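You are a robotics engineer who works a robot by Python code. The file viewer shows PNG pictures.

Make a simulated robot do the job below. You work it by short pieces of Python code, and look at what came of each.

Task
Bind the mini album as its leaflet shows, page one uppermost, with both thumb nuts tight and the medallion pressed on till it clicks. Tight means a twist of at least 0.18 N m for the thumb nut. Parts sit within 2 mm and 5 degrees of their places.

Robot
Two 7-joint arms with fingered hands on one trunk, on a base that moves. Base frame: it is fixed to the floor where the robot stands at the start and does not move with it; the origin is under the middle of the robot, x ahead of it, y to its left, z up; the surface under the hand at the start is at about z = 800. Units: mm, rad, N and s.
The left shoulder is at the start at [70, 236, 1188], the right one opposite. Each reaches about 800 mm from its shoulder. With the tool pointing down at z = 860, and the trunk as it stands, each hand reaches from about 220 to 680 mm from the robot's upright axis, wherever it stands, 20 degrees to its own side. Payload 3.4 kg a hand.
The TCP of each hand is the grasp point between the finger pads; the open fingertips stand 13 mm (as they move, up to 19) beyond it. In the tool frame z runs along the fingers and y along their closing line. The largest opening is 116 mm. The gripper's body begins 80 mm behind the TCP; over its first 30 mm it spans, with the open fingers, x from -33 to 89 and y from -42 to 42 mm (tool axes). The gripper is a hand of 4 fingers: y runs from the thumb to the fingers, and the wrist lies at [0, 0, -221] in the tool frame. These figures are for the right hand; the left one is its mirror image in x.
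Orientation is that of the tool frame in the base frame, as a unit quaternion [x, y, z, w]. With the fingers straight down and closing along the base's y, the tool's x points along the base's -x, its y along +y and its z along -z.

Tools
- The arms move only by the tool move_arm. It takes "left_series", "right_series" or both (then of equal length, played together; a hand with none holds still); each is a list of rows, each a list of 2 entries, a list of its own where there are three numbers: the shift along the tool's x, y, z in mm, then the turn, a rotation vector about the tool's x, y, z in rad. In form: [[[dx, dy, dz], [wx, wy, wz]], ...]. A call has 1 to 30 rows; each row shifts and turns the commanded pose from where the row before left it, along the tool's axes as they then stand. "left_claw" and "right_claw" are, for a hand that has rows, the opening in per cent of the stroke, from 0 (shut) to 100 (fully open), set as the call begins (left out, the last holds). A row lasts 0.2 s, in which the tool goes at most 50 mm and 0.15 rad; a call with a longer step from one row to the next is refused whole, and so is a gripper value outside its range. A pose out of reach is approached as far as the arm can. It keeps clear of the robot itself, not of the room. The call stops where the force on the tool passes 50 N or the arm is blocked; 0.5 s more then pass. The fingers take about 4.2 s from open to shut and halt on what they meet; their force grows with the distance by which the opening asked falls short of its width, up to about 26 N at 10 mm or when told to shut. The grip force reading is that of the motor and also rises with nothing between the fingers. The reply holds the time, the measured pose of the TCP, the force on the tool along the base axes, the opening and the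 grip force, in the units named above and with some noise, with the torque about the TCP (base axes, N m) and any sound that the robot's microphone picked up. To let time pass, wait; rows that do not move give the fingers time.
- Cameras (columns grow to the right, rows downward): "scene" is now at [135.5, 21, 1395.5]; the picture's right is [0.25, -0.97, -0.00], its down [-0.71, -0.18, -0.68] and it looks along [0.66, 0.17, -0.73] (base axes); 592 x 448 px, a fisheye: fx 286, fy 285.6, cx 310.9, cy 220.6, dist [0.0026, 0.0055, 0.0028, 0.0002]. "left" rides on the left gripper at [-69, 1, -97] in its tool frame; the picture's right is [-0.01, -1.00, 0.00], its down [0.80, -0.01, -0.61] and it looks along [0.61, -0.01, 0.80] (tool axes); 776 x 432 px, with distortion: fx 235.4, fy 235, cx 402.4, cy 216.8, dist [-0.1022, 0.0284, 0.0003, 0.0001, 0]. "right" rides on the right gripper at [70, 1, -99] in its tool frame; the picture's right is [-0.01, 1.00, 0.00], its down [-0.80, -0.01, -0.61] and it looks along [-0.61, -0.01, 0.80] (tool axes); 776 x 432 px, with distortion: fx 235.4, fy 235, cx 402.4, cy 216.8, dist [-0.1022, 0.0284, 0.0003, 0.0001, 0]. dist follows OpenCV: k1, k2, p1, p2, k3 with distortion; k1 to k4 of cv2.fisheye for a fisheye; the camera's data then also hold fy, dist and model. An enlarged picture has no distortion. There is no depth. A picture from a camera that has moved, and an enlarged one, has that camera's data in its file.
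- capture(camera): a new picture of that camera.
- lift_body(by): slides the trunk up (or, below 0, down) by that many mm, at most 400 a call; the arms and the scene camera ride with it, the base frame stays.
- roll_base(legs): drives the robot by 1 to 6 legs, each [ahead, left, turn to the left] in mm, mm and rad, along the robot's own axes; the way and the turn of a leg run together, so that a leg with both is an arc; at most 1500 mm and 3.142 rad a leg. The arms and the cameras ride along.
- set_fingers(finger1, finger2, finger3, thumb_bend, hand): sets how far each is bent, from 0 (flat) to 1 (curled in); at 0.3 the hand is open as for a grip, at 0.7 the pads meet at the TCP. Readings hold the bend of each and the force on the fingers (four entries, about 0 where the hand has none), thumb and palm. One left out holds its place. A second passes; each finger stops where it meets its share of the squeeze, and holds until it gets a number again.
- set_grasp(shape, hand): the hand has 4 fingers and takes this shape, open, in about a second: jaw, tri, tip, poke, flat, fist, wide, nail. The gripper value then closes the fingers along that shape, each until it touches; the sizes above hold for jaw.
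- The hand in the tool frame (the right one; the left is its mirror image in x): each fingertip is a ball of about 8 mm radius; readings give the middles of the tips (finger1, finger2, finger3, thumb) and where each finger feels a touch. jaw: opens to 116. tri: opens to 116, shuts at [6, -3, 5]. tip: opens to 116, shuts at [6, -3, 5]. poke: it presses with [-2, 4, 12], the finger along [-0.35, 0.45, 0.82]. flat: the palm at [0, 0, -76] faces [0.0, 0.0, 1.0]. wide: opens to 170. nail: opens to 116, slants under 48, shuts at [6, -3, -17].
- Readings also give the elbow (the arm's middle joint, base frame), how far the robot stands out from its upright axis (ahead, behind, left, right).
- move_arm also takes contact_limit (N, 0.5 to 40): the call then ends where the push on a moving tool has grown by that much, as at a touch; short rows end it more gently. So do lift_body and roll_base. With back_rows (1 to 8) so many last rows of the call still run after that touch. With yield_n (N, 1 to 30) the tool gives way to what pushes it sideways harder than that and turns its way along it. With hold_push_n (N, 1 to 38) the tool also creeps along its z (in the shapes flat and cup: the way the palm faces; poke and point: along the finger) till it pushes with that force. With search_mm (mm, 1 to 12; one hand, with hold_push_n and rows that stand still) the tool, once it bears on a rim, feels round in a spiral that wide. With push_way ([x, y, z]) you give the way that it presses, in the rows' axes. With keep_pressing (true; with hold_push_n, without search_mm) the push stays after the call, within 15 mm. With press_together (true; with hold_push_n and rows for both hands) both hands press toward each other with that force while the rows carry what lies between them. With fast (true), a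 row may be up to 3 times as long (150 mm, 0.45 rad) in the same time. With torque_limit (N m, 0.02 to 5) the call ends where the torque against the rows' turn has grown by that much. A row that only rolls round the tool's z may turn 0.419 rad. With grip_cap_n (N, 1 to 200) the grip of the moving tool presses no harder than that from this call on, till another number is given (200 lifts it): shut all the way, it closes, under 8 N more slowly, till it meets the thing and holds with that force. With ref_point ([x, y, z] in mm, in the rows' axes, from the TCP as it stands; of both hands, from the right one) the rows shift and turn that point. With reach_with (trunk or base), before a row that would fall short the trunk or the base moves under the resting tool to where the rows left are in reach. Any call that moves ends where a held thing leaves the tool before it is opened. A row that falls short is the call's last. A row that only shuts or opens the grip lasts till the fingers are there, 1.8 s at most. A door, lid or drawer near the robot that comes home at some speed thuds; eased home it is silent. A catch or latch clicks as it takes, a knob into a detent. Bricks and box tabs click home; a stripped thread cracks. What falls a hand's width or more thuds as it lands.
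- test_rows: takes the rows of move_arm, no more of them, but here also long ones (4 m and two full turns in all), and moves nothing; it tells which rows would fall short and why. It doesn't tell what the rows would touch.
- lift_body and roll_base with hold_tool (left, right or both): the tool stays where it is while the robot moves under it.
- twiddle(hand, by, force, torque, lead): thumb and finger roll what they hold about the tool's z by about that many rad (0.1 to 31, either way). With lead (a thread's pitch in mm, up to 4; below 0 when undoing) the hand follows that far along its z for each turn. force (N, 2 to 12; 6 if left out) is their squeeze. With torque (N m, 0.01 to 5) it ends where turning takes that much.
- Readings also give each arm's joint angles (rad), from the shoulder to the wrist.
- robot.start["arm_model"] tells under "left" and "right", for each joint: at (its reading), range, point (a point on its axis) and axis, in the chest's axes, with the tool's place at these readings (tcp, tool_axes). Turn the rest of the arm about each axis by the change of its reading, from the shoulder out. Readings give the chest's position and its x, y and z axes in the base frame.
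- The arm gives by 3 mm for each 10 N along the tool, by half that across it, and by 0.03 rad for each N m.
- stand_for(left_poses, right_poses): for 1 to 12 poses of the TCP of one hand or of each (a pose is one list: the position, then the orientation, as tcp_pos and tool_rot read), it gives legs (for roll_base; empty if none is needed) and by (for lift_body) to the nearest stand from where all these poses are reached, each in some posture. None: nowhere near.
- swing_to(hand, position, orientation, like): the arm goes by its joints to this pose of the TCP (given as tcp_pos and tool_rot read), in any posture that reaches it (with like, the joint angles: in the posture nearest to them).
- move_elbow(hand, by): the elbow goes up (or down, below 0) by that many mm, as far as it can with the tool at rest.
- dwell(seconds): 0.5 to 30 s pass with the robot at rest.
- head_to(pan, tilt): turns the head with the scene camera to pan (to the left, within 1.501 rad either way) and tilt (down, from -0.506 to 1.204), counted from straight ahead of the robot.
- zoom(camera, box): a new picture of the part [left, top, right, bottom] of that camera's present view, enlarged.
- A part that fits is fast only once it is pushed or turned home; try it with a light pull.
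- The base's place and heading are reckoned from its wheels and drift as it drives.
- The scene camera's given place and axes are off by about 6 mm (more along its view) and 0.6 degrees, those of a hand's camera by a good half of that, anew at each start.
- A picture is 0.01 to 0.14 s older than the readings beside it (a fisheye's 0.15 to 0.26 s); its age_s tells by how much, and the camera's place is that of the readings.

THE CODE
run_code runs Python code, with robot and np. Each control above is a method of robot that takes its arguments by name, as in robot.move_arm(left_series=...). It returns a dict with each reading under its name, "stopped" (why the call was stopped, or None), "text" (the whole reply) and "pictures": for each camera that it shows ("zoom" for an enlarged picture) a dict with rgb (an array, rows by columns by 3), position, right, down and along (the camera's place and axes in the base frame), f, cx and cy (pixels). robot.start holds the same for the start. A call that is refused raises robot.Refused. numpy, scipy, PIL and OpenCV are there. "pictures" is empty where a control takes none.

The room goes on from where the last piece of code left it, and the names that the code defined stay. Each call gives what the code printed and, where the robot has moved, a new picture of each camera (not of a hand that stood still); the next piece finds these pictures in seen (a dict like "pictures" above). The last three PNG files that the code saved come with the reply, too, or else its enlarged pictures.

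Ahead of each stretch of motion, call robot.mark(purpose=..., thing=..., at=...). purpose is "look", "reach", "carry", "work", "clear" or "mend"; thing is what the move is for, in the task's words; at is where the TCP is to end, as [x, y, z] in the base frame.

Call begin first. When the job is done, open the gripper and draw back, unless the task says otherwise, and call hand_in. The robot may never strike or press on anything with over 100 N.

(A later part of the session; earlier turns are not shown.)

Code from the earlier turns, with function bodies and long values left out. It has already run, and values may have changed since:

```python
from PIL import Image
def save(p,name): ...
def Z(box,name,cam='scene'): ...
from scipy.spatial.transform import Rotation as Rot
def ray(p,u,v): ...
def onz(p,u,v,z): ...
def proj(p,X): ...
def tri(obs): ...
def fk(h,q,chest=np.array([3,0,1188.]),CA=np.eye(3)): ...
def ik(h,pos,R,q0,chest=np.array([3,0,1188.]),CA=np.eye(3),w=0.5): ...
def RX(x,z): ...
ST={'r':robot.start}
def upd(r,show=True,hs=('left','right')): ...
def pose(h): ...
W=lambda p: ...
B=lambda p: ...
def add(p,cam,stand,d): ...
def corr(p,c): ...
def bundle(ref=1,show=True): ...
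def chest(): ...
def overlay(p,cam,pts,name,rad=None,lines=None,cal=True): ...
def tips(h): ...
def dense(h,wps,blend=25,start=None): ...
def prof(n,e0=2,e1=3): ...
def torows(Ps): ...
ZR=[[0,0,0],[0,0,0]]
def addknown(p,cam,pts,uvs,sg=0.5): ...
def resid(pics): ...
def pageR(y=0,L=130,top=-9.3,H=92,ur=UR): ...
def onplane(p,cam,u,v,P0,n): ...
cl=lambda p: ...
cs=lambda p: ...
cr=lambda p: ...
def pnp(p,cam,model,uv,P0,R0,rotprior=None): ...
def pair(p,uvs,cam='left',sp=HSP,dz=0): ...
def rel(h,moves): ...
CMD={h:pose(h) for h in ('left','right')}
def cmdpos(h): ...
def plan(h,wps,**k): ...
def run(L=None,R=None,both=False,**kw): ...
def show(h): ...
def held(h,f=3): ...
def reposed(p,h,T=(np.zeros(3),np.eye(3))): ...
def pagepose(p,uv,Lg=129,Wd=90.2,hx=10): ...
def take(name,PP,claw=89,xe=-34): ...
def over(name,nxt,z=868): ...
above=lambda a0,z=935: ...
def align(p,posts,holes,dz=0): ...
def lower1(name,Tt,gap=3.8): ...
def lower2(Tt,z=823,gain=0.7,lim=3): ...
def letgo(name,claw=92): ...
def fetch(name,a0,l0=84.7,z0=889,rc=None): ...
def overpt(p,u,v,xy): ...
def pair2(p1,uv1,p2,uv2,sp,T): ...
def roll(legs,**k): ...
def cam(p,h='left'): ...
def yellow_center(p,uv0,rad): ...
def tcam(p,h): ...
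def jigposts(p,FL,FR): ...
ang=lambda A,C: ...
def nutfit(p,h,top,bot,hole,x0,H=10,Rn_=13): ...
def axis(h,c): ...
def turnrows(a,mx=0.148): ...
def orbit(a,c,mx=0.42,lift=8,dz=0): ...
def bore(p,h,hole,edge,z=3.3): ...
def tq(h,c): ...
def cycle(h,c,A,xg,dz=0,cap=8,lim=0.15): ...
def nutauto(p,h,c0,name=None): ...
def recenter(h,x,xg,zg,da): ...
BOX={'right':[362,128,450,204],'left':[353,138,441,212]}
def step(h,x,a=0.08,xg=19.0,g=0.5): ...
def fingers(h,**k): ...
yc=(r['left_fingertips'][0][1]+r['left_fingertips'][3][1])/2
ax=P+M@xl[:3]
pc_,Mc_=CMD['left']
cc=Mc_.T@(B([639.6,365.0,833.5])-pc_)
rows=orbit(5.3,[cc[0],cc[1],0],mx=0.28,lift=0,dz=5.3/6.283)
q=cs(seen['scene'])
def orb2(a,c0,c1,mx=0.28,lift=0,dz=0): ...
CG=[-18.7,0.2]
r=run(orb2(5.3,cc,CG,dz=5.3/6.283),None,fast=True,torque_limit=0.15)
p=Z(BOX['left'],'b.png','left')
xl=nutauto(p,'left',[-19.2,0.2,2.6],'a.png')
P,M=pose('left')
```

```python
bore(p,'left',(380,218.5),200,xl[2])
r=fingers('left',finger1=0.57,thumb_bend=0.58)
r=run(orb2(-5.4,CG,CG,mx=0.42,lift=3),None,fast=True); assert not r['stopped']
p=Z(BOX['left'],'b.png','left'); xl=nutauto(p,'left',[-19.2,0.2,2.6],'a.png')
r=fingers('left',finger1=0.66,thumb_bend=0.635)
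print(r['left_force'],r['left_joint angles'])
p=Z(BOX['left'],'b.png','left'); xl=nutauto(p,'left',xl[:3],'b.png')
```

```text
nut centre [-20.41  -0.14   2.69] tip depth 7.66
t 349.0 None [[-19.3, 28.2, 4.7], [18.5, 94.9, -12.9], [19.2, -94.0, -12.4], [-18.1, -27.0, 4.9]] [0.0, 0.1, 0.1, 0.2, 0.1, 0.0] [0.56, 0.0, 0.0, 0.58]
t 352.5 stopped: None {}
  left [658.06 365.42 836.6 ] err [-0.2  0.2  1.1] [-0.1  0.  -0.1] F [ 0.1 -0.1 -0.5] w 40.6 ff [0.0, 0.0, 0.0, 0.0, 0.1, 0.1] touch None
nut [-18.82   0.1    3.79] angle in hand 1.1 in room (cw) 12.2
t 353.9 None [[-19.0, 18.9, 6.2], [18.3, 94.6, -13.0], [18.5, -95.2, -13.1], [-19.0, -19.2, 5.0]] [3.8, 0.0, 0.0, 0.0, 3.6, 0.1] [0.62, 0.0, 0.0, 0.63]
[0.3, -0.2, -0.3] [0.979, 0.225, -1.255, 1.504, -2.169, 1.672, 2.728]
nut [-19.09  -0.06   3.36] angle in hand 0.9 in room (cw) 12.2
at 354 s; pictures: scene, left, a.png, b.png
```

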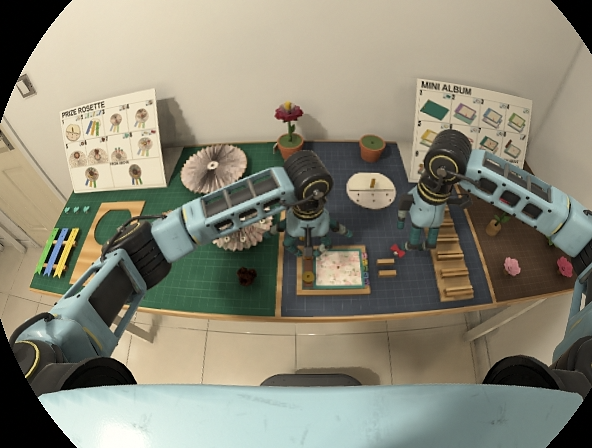

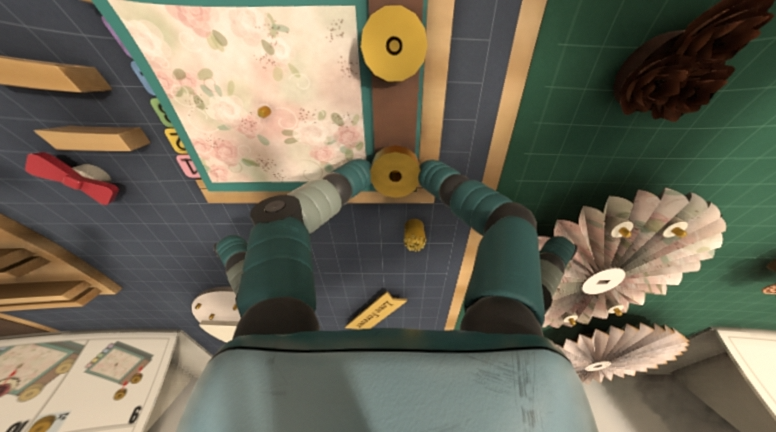

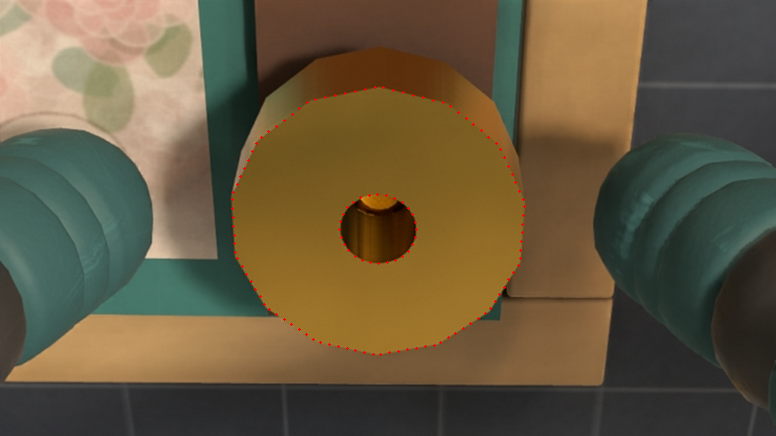

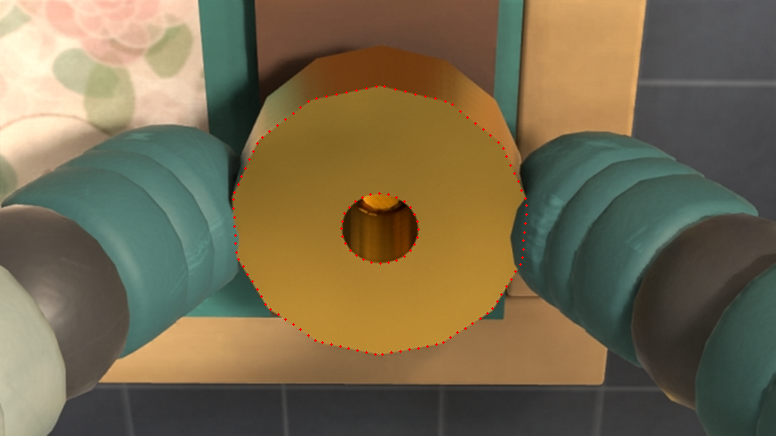

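```python
def stroke(a=5.5,lim=0.12):
    r=run(orb2(a,CG,CG,dz=a/6.283),None,fast=True,torque_limit=lim)
    print('tq',tq('left',CG+[0]),r['left_joint angles'][-1],r['left_fingertips'])
    return r
def back(a=5.5,dz=0):
    fingers('left',finger1=0.57,thumb_bend=0.58)
    r=run(orb2(-a,CG,CG,mx=0.42,lift=3,dz=dz),None,fast=True); assert not r['stopped']
    x=nutauto(Z(BOX['left'],'b.png','left'),'left',[-19,0.1,2.8])
    assert abs(x[0]+19)<2 and abs(x[1])<2
    fingers('left',finger1=0.66,thumb_bend=0.635); return x
r=stroke(); assert not r['stopped']
xl=back(dz=1.0)
r=stroke()
p=Z(BOX['left'],'a.png','left'); xl=nutauto(p,'left',[-19.8,0,2.4])
```

```text
t 358.8 stopped: None {}
  left [653.57 378.49 836.6 ] err [0.9 0.1 1.9] [ 0.2 -0.4  0.2] F [-1.3  1.5  0.3] w 21.2 ff [2.6, 0.0, 0.0, 0.0, 4.6, 0.0] touch [[-17.3, 12.3, 6.3], None, None, [-17.1, -12.4, 7.3]]
tq 0.02681524127670381 -2.635 [[-19.0, 18.9, 6.2], [18.3, 94.6, -13.0], [18.5, -95.2, -13.1], [-17.2, -18.2, 7.2]]
t 359.6 None [[-19.1, 27.1, 5.0], [18.3, 94.6, -13.0], [18.5, -95.2, -13.1], [-17.4, -27.6, 4.9]] [0.1, 0.0, 0.0, 0.0, 0.0, 0.0] [0.57, 0.0, 0.0, 0.57]
t 363.3 stopped: None {}
  left [659.41 366.31 835.3 ] err [1.1 1.  1.7] [-0.1 -0.3 -0.3] F [ 0.4 -0.3  0.1] w 40.2 ff [0.1, 0.1, 0.0, 0.0, 0.0, 0.0] touch None
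nut [-17.75  -0.05   3.01] angle in hand -7.4 in room (cw) 3.6
t 364.7 None [[-19.8, 18.8, 6.0], [18.3, 94.6, -13.0], [18.5, -95.2, -13.1], [-18.3, -18.9, 3.8]] [3.0, 0.1, 0.0, 0.0, 2.7, 0.0] [0.63, 0.0, 0.0, 0.62]
t 369.7 stopped: None {}
  left [652.9  379.27 833.6 ] err [0.2 0.9 0.8] [ 0.1 -0.4  0.1] F [0.8 1.4 0.2] w 21.5 ff [3.7, 0.0, 0.0, 0.0, 3.6, 0.0] touch [[-18.5, 12.6, 5.4], None, None, [-18.6, -11.8, 6.0]]
tq 0.02706160284198219 -2.63 [[-19.0, 19.0, 5.7], [18.3, 94.6, -13.0], [18.5, -95.2, -13.1], [-18.6, -17.7, 6.3]]
nut [-17.78   0.51   3.52] angle in hand -10.9 in room (cw) 7.1
at 370 s; pictures: scene, left, b.png, a.png
```

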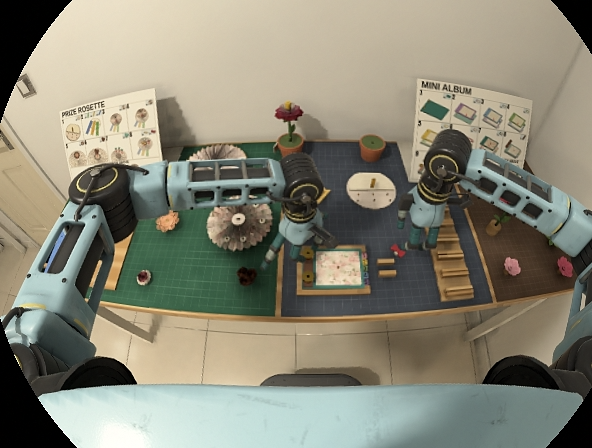

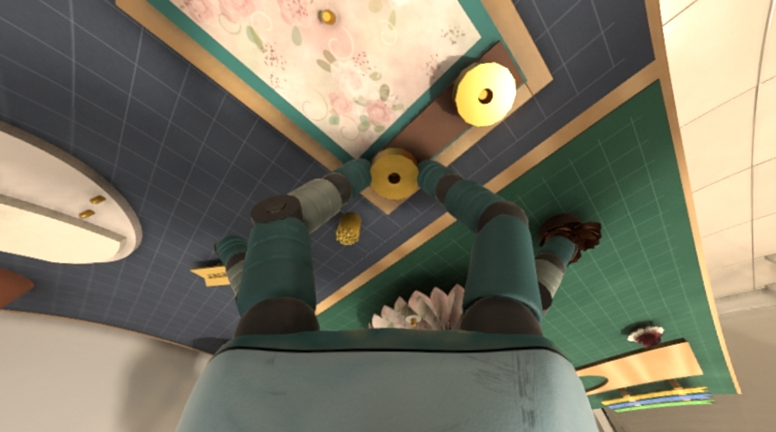

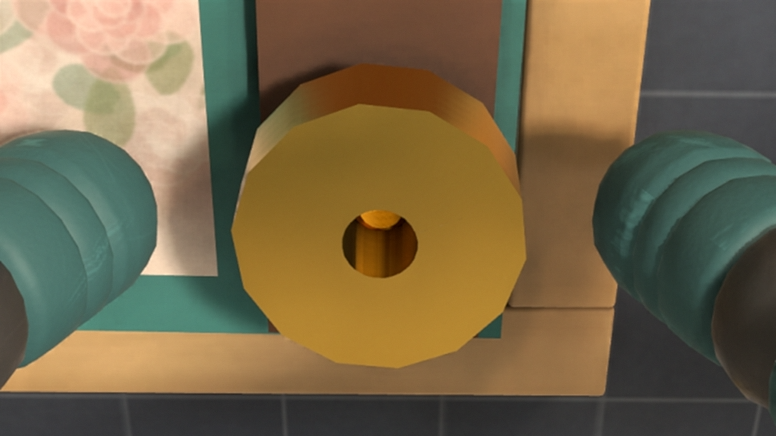

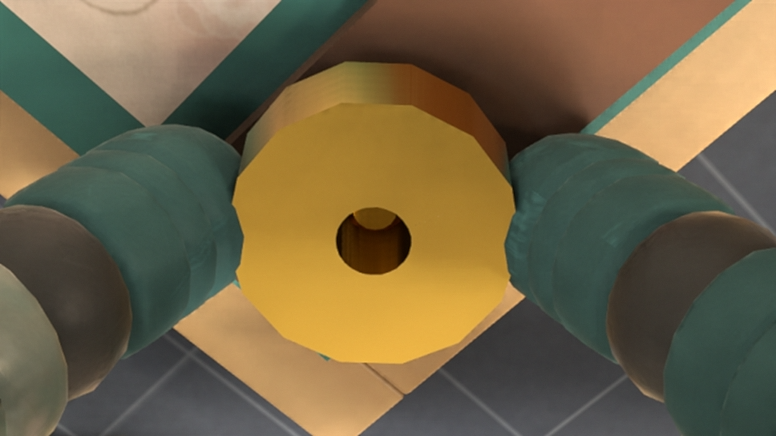

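```python
bore(p,'left',(373.5,241),230,xl[2])
CG0=CG; CG=[-19.2,0.2]
fingers('left',finger1=0.57,thumb_bend=0.58)
r=run(orb2(-5.5,CG0,CG,mx=0.42,lift=3,dz=0.5),None,fast=True); assert not r['stopped']
p=Z(BOX['left'],'b.png','left'); xl=nutauto(p,'left',[-18.6,0.1,2.8])
assert abs(xl[0]+19)<2 and abs(xl[1])<2
r=fingers('left',finger1=0.66,thumb_bend=0.635)
```

```text
nut centre [-17.8    0.48   3.52] tip depth 5.96
t 370.6 None [[-18.4, 27.6, 4.8], [18.3, 94.6, -13.0], [18.5, -95.2, -13.1], [-19.3, -28.2, 5.5]] [0.1, 0.0, 0.0, 0.0, 0.1, 0.0] [0.56, 0.0, 0.0, 0.57]
t 374.4 stopped: None {}
  left [658.63 364.62 833.8 ] err [-0.2 -0.7  1.6] [-0.1 -0.2  0.3] F [ 1.   0.4 -0.4] w 40.4 ff [0.0, 0.1, 0.0, 0.0, 0.0, 0.0] touch None
nut [-18.19  -0.36   3.39] angle in hand -4.4 in room (cw) 7.2
t 375.8 None [[-19.4, 17.6, 4.7], [18.3, 94.6, -13.0], [18.5, -95.2, -13.1], [-18.9, -19.2, 4.7]] [4.5, 0.0, 0.0, 0.0, 4.1, 0.0] [0.63, 0.0, 0.0, 0.62]
at 376 s; pictures: scene, left, b.png
```

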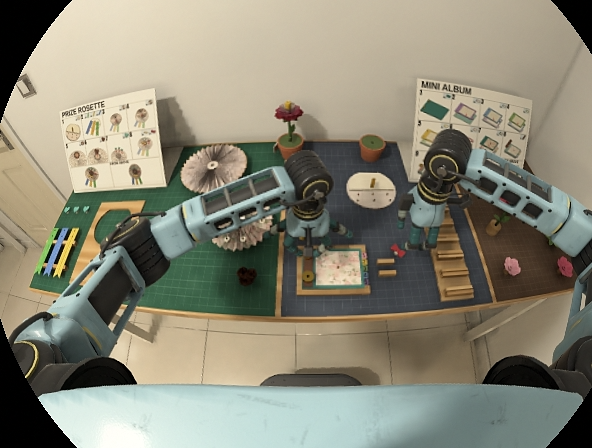

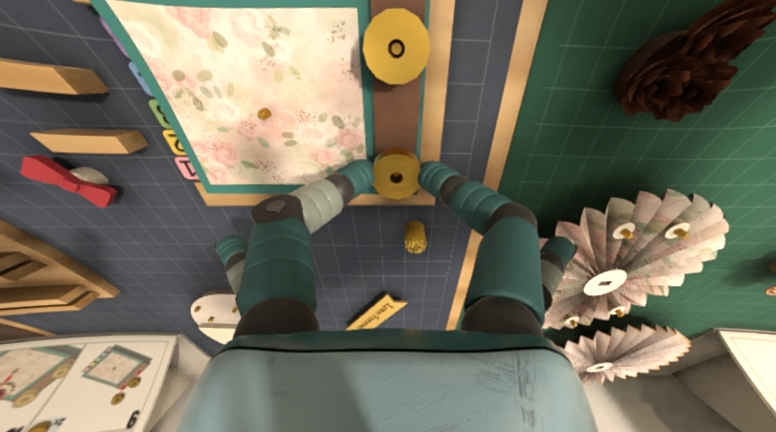

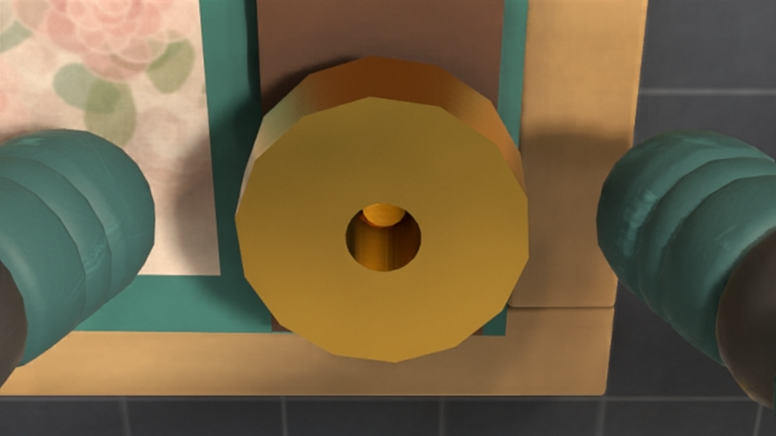

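```python
bore(p,'left',(383.5,237),226.5,xl[2])
r=stroke(); assert not r['stopped']
xl=back(dz=0.3)
r=stroke(lim=0.08)
p=Z(BOX['left'],'a.png','left'); xl=nutauto(p,'left',[-18.8,0,2.8])
```

```text
nut centre [-18.27  -0.41   3.39] tip depth 5.89
t 380.8 stopped: None {}
  left [653.98 377.96 833.7 ] err [ 1.  -0.8  2.3] [ 0.1 -0.2  0.2] F [ 0.4  0.5 -0.1] w 21.1 ff [4.7, 0.1, 0.0, 0.1, 4.5, 0.0] touch [[-19.1, 12.2, 5.5], None, None, [-19.9, -12.4, 4.6]]
tq 0.02100926752694107 -2.632 [[-18.8, 17.7, 6.4], [18.3, 94.6, -13.0], [18.5, -95.2, -13.1], [-20.6, -18.1, 5.0]]
t 381.8 None [[-18.8, 28.1, 4.2], [18.3, 94.6, -13.0], [18.5, -95.2, -13.1], [-19.5, -27.3, 4.6]] [0.1, 0.0, 0.0, 0.0, 0.1, 0.0] [0.56, 0.0, 0.0, 0.57]
t 385.5 stopped: None {}
  left [658.18 365.85 835.9 ] err [-0.6  0.6  4.8] [-0.1 -0.4 -0.1] F [ 0.5 -0.4 -0.1] w 40.1 ff [0.0, 0.0, 0.0, 0.0, 0.0, 0.0] touch None
nut [-18.81   0.12   5.12] angle in hand -2.7 in room (cw) 8.5
t 386.9 None [[-19.0, 17.7, 6.1], [18.3, 94.6, -13.0], [18.5, -95.2, -13.1], [-19.4, -17.6, 4.8]] [3.1, 0.0, 0.0, 0.1, 2.9, 0.0] [0.63, 0.0, 0.0, 0.63]
t 391.9 stopped: None {}
  left [654.01 379.29 835.  ] err [1.  0.5 4.8] [ 0.3 -0.5  0.2] F [ 0.1  0.1 -0.4] w 21.6 ff [2.9, 0.0, 0.0, 0.1, 3.2, 0.1] touch [[-19.1, 13.2, 5.8], None, None, [-16.7, -10.9, 3.9]]
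tq 0.04052040358269126 -2.63 [[-19.1, 18.9, 6.0], [18.3, 94.6, -13.0], [18.5, -95.2, -13.1], [-17.5, -17.8, 3.8]]
nut [-19.2    0.47   5.38] angle in hand -3.0 in room (cw) 15.1
at 392 s; pictures: scene, left, b.png, a.png
```

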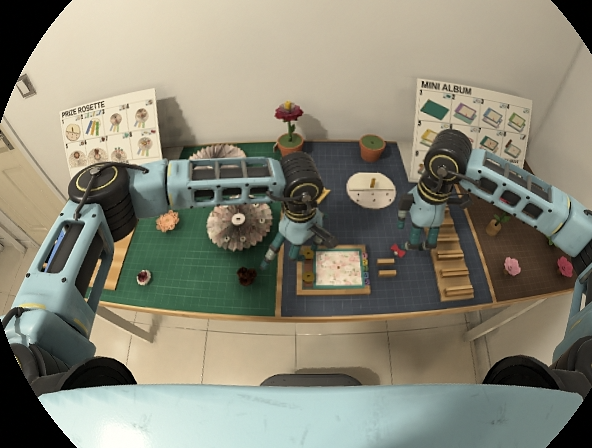

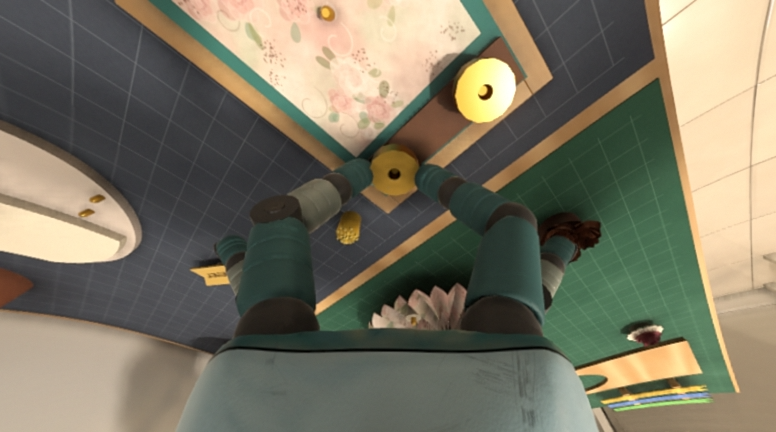

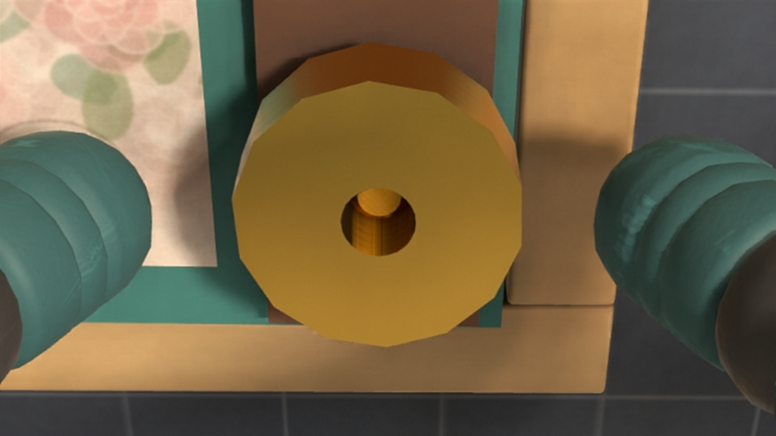

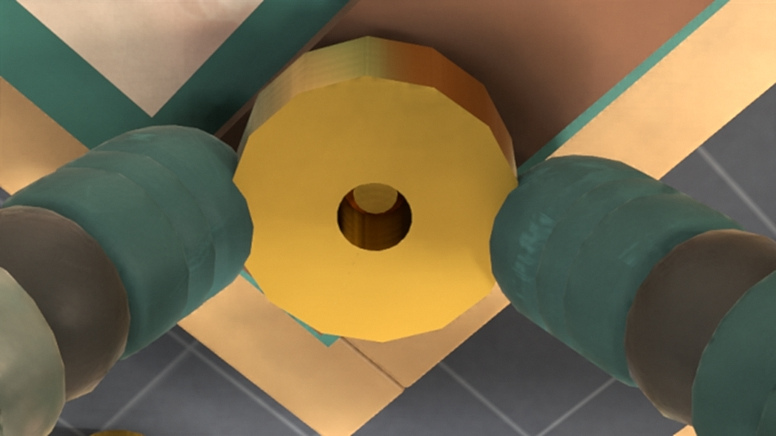

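```python
bore(p,'left',(374.5,217),213,xl[2])
print(ST['r']['chest position'],ST['r']['left_torque'],ST['r']['left_force'])
p3=Z([370,270,470,330],'c.png','right')
p2=Z([290,235,340,295],'b.png')
```

```text
nut centre [-19.19   0.42   5.38] tip depth 4.77
[280.1, 312.1, 1186.8] [0.01, -0.02, 0.04] [0.1, 0.1, -0.4]
at 392 s; pictures: c.png, b.png
```

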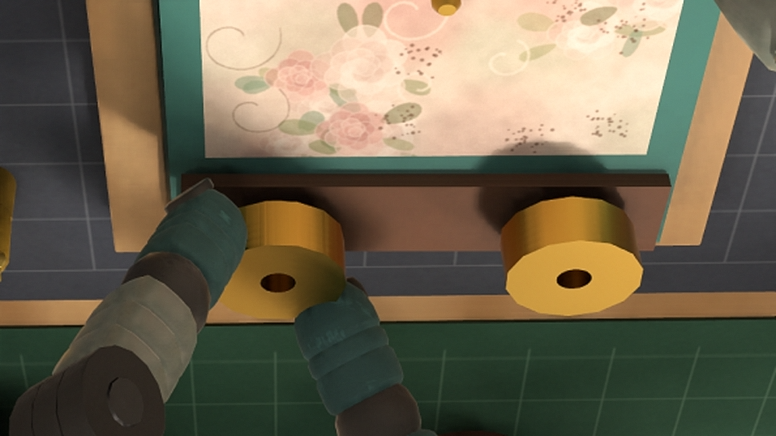

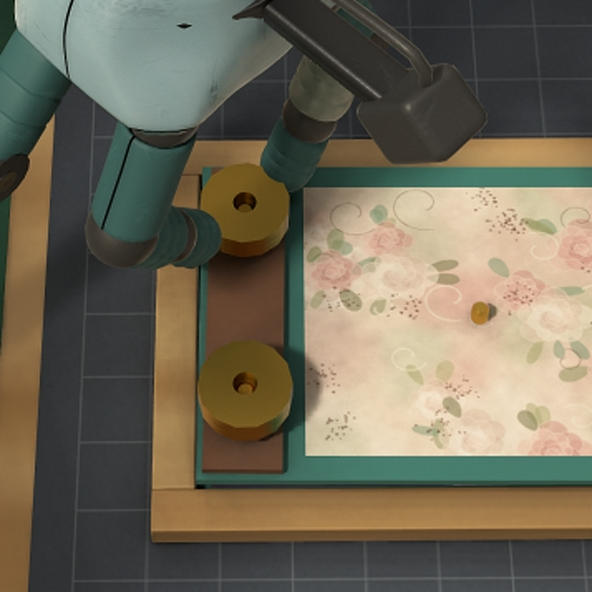

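```python
pprev=np.array(Image.open('b.png'))
fingers('left',finger1=0.57,thumb_bend=0.58)
p=Z(BOX['left'],'a.png','left'); x1=nutauto(p,'left',xl[:3])
CMD['left']=(CMD['left'][0]+[0,0,4.0],CMD['left'][1])
r=run(orb2(-5.5,CG,CG,mx=0.42,lift=2,dz=3.0),None,fast=True); assert not r['stopped']
p=Z(BOX['left'],'b.png','left'); xl=nutauto(p,'left',[-18.8,0.1,2.6])
p3=Z([370,270,470,330],'c.png','right')
```

```text
t 393.0 None [[-19.2, 27.8, 5.3], [18.3, 94.6, -13.0], [18.5, -95.2, -13.1], [-17.8, -26.6, 4.7]] [0.0, 0.1, 0.0, 0.1, 0.0, 0.0] [0.56, 0.0, 0.0, 0.57]
nut [-19.46   0.73   5.14] angle in hand -2.5 in room (cw) 15.4
t 396.7 stopped: None {}
  left [658.94 366.62 830.9 ] err [ 0.1  1.3 -0.3] [-0.3 -0.3 -0.1] F [-0.5 -0.2  0.3] w 40.5 ff [0.1, 0.0, 0.0, 0.0, 0.1, 0.0] touch None
nut [-19.14   0.16   1.79] angle in hand 3.7 in room (cw) 14.9
at 397 s; pictures: scene, left, a.png, b.png, c.png
```

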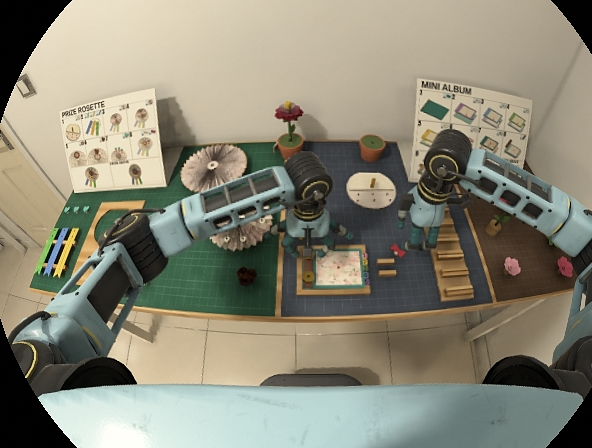

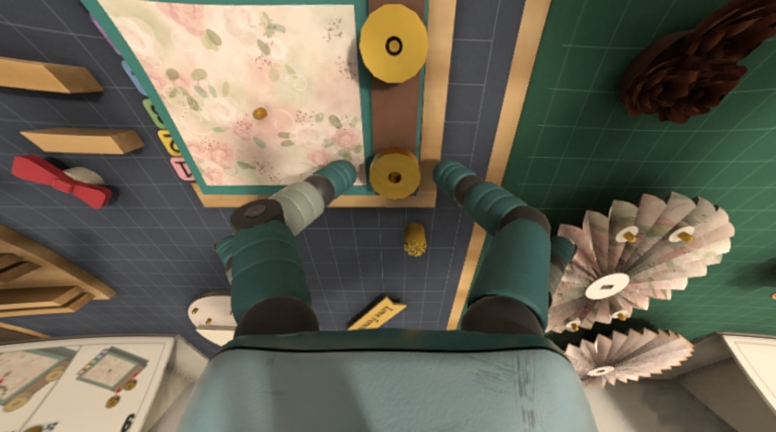

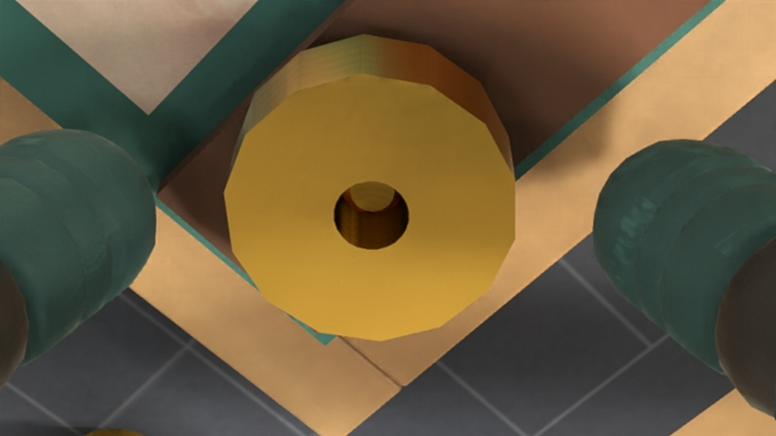

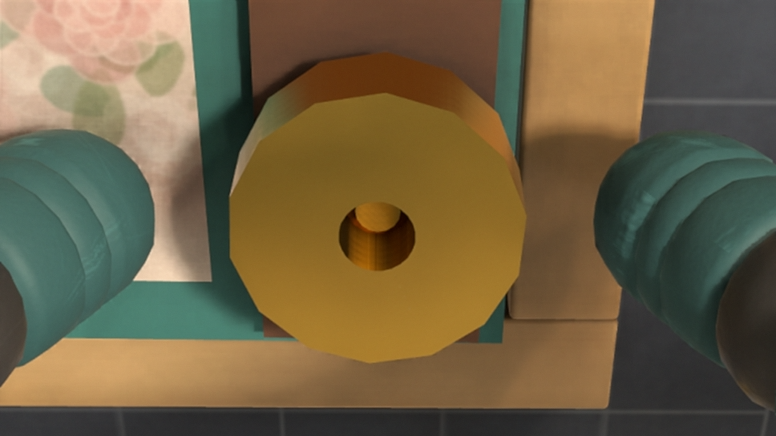

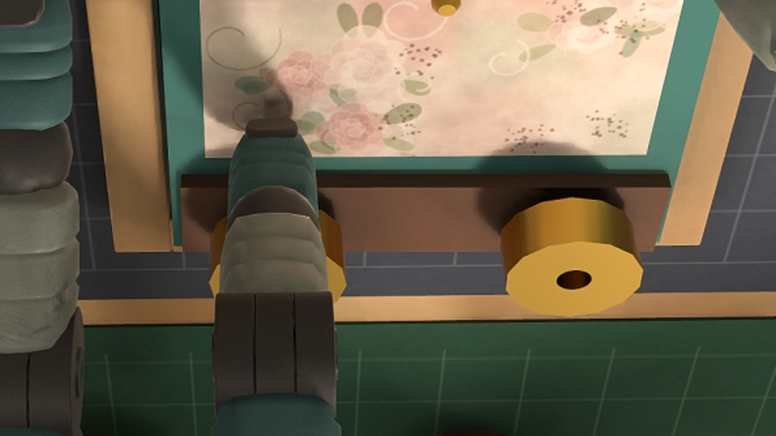

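```python
bore(p,'left',(377,236),232,xl[2])
r=fingers('left',finger1=0.67,thumb_bend=0.64)
r=run(orb2(0.3,CG,CG,mx=0.1),None,torque_limit=0.1)
print('tq',tq('left',CG+[0]),r['left_torque'],r['left_fingertips'])
p=Z(BOX['left'],'b.png','left'); xl=nutauto(p,'left',xl[:3])
```

```text
nut centre [-19.2    0.12   1.79] tip depth 4.6
t 398.1 None [[-18.9, 18.8, 5.9], [18.3, 94.6, -13.0], [18.5, -95.2, -13.1], [-17.8, -16.6, 4.9]] [3.4, 0.0, 0.1, 0.0, 5.2, 0.1] [0.62, 0.0, 0.0, 0.64]
t 399.5 stopped: None {}
  left [658.2  359.74 831.5 ] err [0.1 0.1 0.4] [-0.3 -0.3 -0.1] F [0.4 0.7 0. ] w 21.7 ff [4.9, 0.0, 0.0, 0.0, 5.6, 0.0] touch [[-20.0, 11.8, 6.0], None, None, [-19.3, -12.3, 3.4]]
tq 0.13466746293756693 [-0.04, -0.02, 0.12] [[-18.9, 18.8, 5.9], [18.3, 94.6, -13.0], [18.5, -95.2, -13.1], [-19.6, -17.7, 4.5]]
nut [-18.71   0.24   1.56] angle in hand -11.6 in room (cw) 16.7
at 399 s; pictures: scene, left, b.png
```

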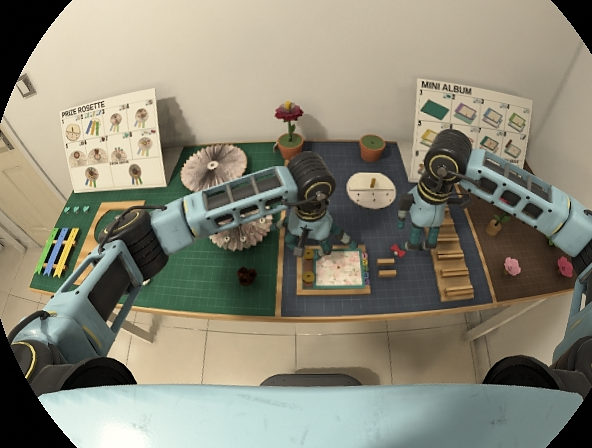

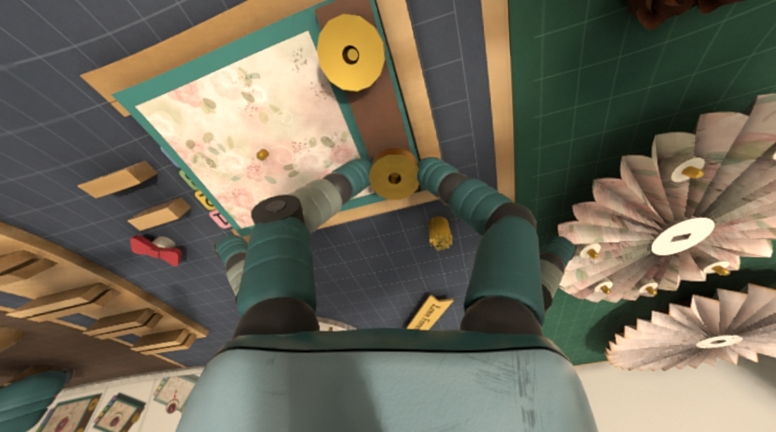

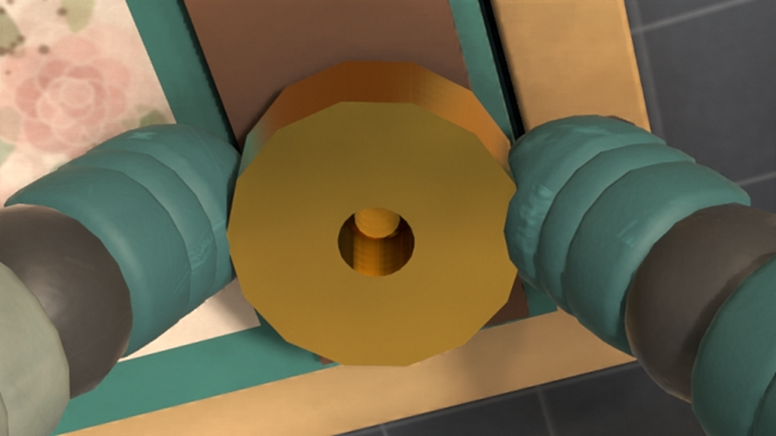

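```python
r=run(orb2(0.06,CG,CG,mx=0.06),None,grip_cap_n=200)
r=fingers('left',finger1=0.70,thumb_bend=0.66)
print('tq',tq('left',CG+[0]),r['left_torque'],r['left_force'])
p=Z(BOX['left'],'b.png','left'); xl=nutauto(p,'left',xl[:3])
```

```text
t 400.2 stopped: None {}
  left [659.42 357.74 832.  ] err [ 1.7 -0.8  0.9] [-0.3 -0.3  0.1] F [ 2.   1.1 -0.7] w 20.2 ff [3.9, 0.1, 0.0, 0.0, 5.3, 0.0] touch [[-20.2, 12.9, 5.9], None, None, [-15.9, -12.4, 6.0]]
t 401.6 None [[-18.9, 17.2, 6.8], [18.3, 94.6, -13.0], [18.5, -95.2, -13.1], [-17.7, -18.9, 5.7]] [5.8, 0.0, 0.0, 0.0, 6.7, 0.1] [0.63, 0.0, 0.0, 0.64]
tq -0.054181433744130224 [-0.07, -0.02, -0.03] [4.0, -2.8, -0.1]
nut [-21.56  -1.47   2.24] angle in hand 7.2 in room (cw) 13.6
at 402 s; pictures: scene, left, b.png
```

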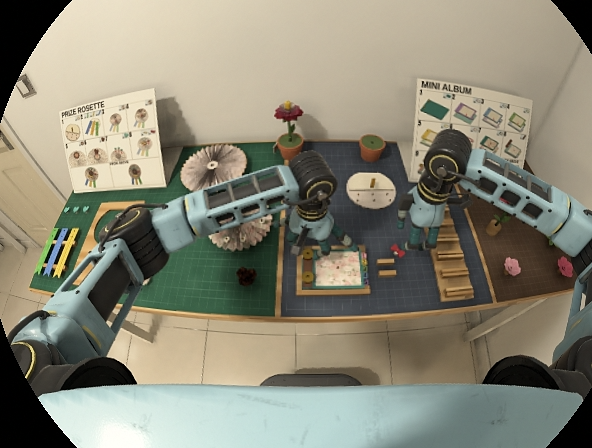

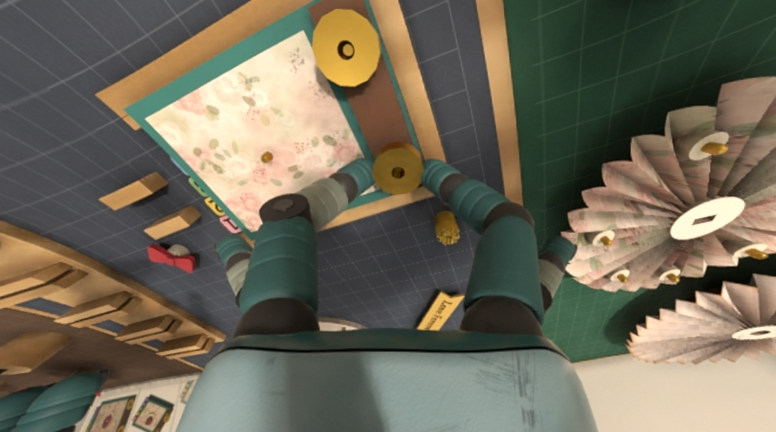

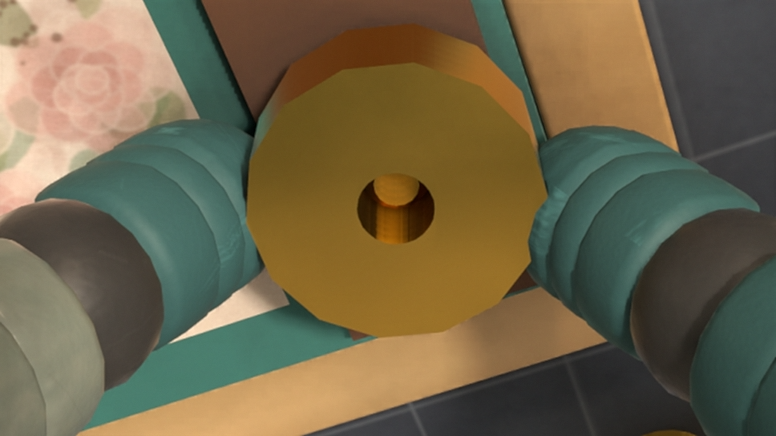

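```python
rr=robot.zoom(camera='left',box=[410,200,490,250]); pa=rr['pictures']['zoom']; save(pa,'a.png'); print({k:v for k,v in rr.items() if k not in('pictures','text')})
pb=Z([335,290,405,335],'b.png','right')
```

```text
{'stopped': None, '8.58 times; it has an f, cx and cy of its own': ''}
at 402 s; pictures: a.png, b.png
```

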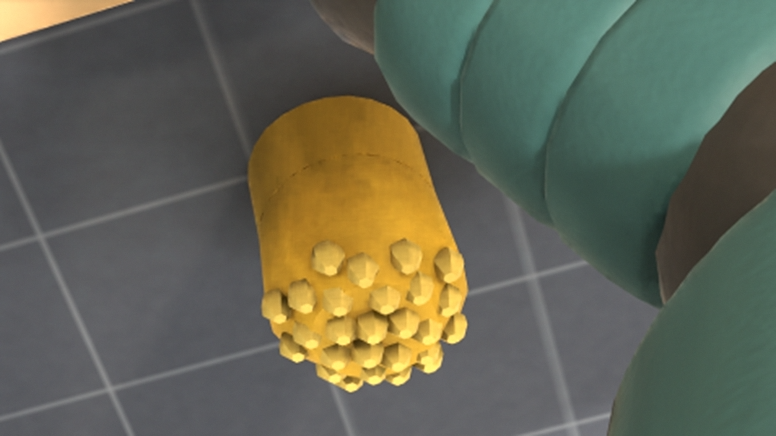

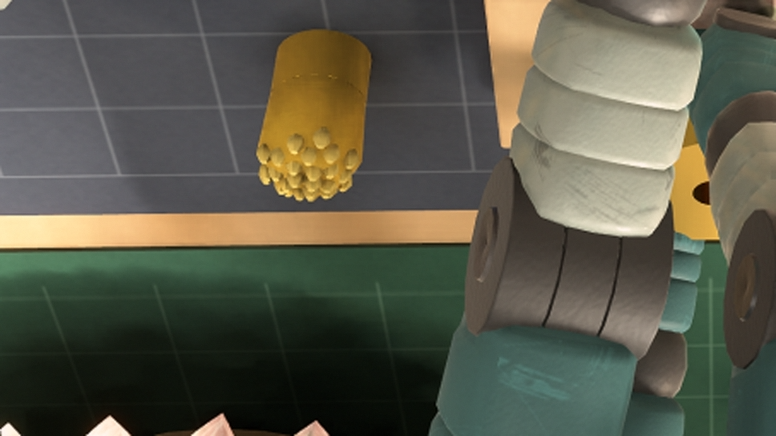

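```python
qa=cam(pa,'left'); P,M=pose('left'); AXf=P+M@xl[:3]; print('axis',W(AXf))
l_=onz(qa,249,175,801); r_=onz(qa,419,140,801); t_=onz(qa,340,97,801)
print(W(l_),W(r_),W(t_),W((l_+r_)/2),np.linalg.norm(l_-r_))
for z in (818,821,824,827): print(z,W(onz(qa,370,335,z)),W(onz(qa,365,312,z)))
```

```text
axis [639.3  366.53 830.22]
[695.27 373.49 801.  ] [696.63 387.73 801.  ] [690.04 382.65 801.  ] [695.95 380.61 801.  ] 14.304384110434718
818 [700.43 379.89 818.  ] [697.94 380.09 818.  ]
821 [697.57 380.08 821.  ] [695.14 380.28 821.  ]
824 [694.71 380.28 824.  ] [692.35 380.47 824.  ]
827 [691.85 380.48 827.  ] [689.55 380.66 827.  ]
at 402 s; pictures: none, as the robot has not moved
```

```python
Mg=RX(B([1,0,0])-B([0,0,0]),[0,0,-1]); print(Mg, W(Mg[:,0]))
AXn=B([639.6,365.6,829.8])
tgt=AXn-Mg@[-19.5,-0.3,1.8]
robot.mark(purpose='reach',thing='thumb nut',at=list(map(float,tgt)))
fingers('left',finger1=0.57,thumb_bend=0.58)
p=Z(BOX['left'],'b.png','left'); xl=nutauto(p,'left',[-19.8,-0.3,2.0],'b.png')
pc_,Mc_=CMD['left']; AXn=pc_+Mc_@xl[:3]; print('axis by cmd',W(AXn))
tgt=AXn-Mg@[-19.5,-0.3,1.8]
r=run(plan('left',[(tgt+[0,0,15],Mg)],step=35,e0=1,e1=1),None)
r=robot.set_grasp(shape='tip',hand='left'); ST['r']=r; print(r['left_fingertips'],r['left_finger forces'])
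r=run([ZR],None,left_claw=31)
print(r['left_fingertips'])
```

```text
[[ 0.98 -0.2   0.  ]
 [-0.2  -0.98  0.  ]
 [ 0.   -0.   -1.  ]] [1. 0. 0.]
t 402.7 None [[-18.2, 27.6, 5.7], [18.3, 94.6, -13.0], [18.5, -95.2, -13.1], [-19.0, -27.7, 5.4]] [0.1, 0.0, 0.1, 0.1, 0.1, 0.0] [0.56, 0.0, 0.0, 0.57]
nut [-19.23  -1.49   2.31] angle in hand 8.5 in room (cw) 14.9
axis by cmd [640.22 366.66 828.76]
t 404.2 stopped: None {}
  left [658.69 365.86 846.  ] err [-1.  -0.5  0.4] [-0.1 -0.1  0.3] F [-0.8 -0.4 -0.5] w 40.6 ff [0.1, 0.0, 0.0, 0.0, 0.2, 0.1] touch None
[[-19.4, 64.5, 5.7], [18.2, 67.7, 4.4], [19.2, -66.8, 4.8], [-19.4, -62.8, 5.3]] [0.0, 0.0, 0.1, 0.1, 0.0, 0.1]
t 407.0 stopped: None {}
  left [658.94 365.6  846.3 ] err [-0.8 -0.8  0.7] [-0.1 -0.1  0.4] F [-0.1  0.1 -0. ] w 34.7 ff [0.0, 0.0, 0.0, 0.0, 0.0, 0.1] touch None
[[-18.0, 26.9, 5.2], [19.3, 25.9, 4.8], [19.2, -26.2, 4.5], [-18.6, -24.9, 4.8]]
at 407 s; pictures: scene, left, b.png
```

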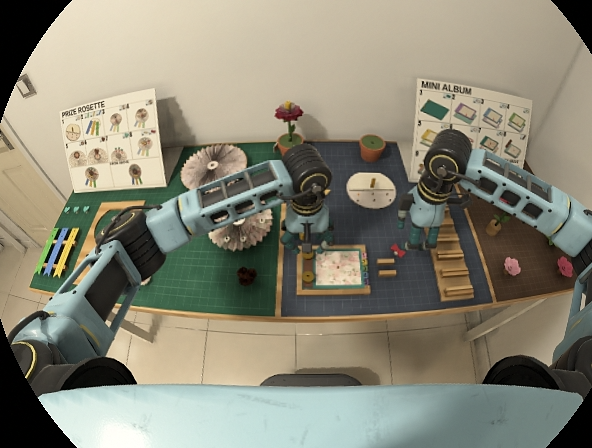

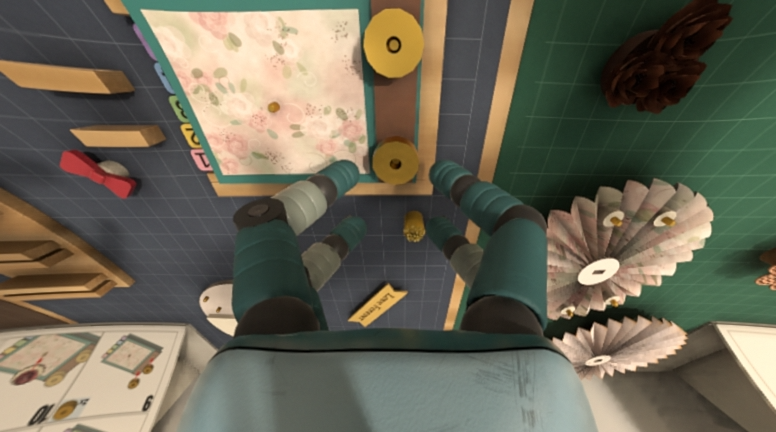

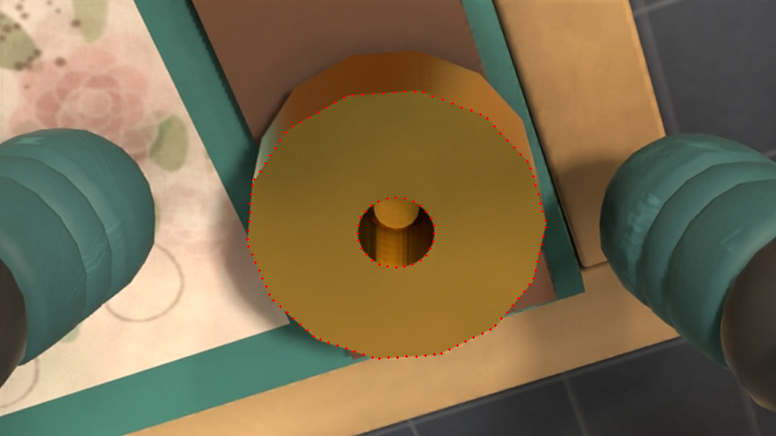

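```python
p=Z([355,128,437,196],'a.png','left'); xl=nutauto(p,'left',[-19.0,-0.5,17.0],'a.png')
r=run(recenter('left',xl,-19.3,1.8,0.0),None)
p=Z(BOX['left'],'b.png','left'); xl=nutauto(p,'left',[-19.3,-0.3,1.8],'b.png')
```

```text
nut [-19.69   0.07  16.62] angle in hand 2.8 in room (cw) 14.7
t 407.7 stopped: None {}
  left [660.53 365.31 831.1 ] err [ 1.2 -0.7  0.4] [-0.1 -0.2  0.4] F [-0.3 -0.5  0.4] w 36.1 ff [0.0, 0.0, 0.1, 0.0, 0.0, 0.0] touch None
nut [-19.91  -1.     1.88] angle in hand 2.6 in room (cw) 14.5
at 408 s; pictures: scene, left, a.png, b.png
```

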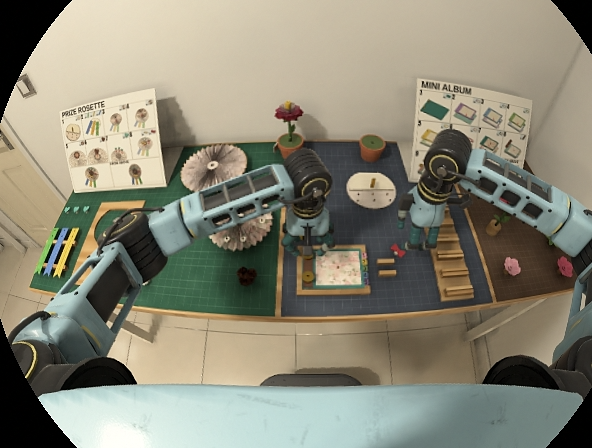

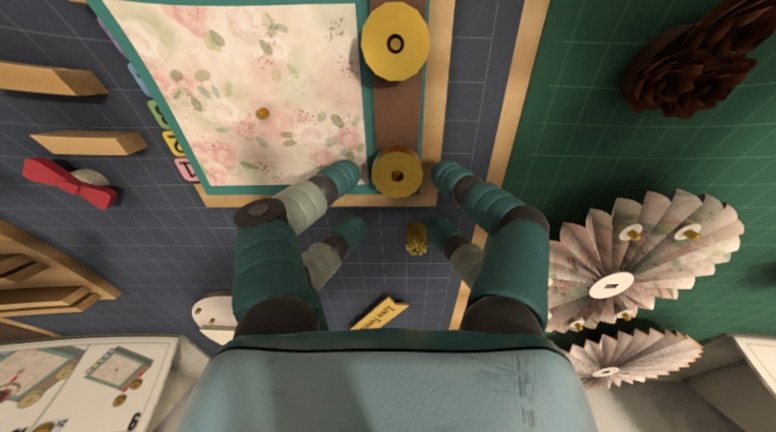

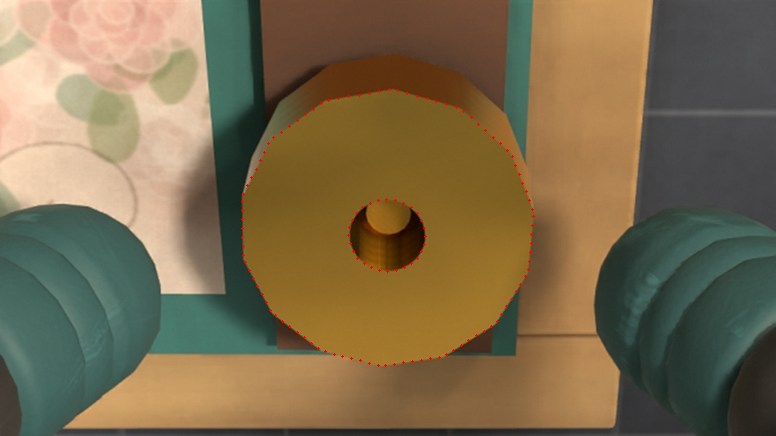

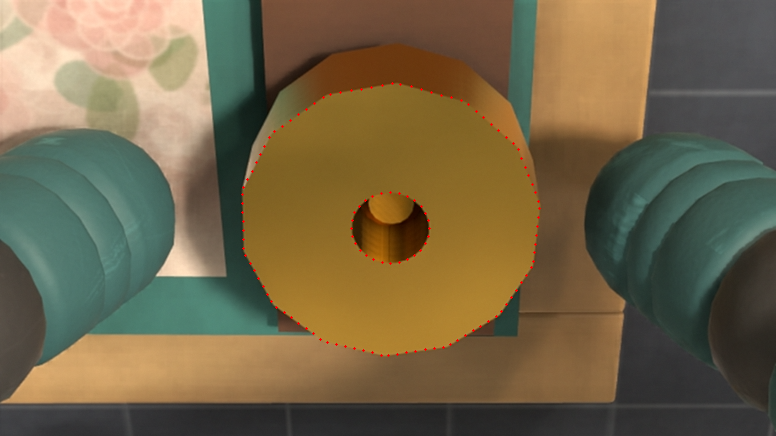

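```python
robot.mark(purpose='work',thing='thumb nut',at=list(map(float,CMD['left'][0])))
r=run([[[-1.0,-0.7,0],[0,0,0]]],None)
xl=nutauto(Z(BOX['left'],'a.png','left'),'left',[-19.2,-0.5,1.8])
assert abs(xl[0]+18.9)<0.9
r=run([ZR]*7,None,left_claw=0,grip_cap_n=200); print(r['left_fingertips'])
xl=nutauto(Z(BOX['left'],'a.png','left'),'left',xl[:3])
r=run(orb2(0.2,xl[:2],[(xl[0]-18.9)/2,xl[1]],mx=0.07),None)
print('tq',tq('left',xl[:3]),r['left_torque'],r['left_force'],r['left_fingertips'])
xl=nutauto(Z(BOX['left'],'b.png','left'),'left',xl[:3])
```

```text
t 408.1 stopped: None {}
  left [659.51 366.84 832.4 ] err [1.2 0.2 1.7] [-0.2 -0.1  0.4] F [-0.6  0.2  0.5] w 36.1 ff [0.1, 0.0, 0.0, 0.1, 0.1, 0.1] touch None
nut [-18.85  -0.11   2.17] angle in hand 2.7 in room (cw) 14.7
t 410.8 stopped: None {}
  left [659.76 367.1  832.  ] err [1.4 0.4 1.3] [-0.2 -0.1  0.4] F [0.2 0.3 0.2] w 13.6 ff [23.8, 0.0, 0.0, 0.0, 24.4, 0.1] touch [[-19.1, 12.4, 3.5], None, None, [-18.8, -11.6, 3.7]]
[[-18.9, 17.5, 4.1], [18.5, 5.5, 2.6], [19.3, -5.4, 2.5], [-19.2, -16.1, 3.1]]
nut [-18.73   0.7    1.21] angle in hand 3.1 in room (cw) 15.1
t 412.1 stopped: None {}
  left [658.29 362.31 832.6 ] err [ 0.1 -0.6  1.9] [-0.4 -0.  -0.1] F [ 1.7 -0.7  0.1] w 13.8 ff [24.7, 0.1, 0.0, 0.1, 24.7, 0.1] touch [[-18.3, 13.0, 4.3], None, None, [-19.7, -9.9, 3.7]]
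tq 0.12240104193486367 [-0.04, -0.01, 0.13] [1.5, -1.0, 0.1] [[-18.9, 17.5, 4.1], [18.5, 5.5, 2.6], [19.3, -5.4, 2.5], [-19.2, -16.1, 3.1]]
nut [-19.09   0.72   0.76] angle in hand -0.9 in room (cw) 22.0
at 412 s; pictures: scene, left, a.png, b.png
```

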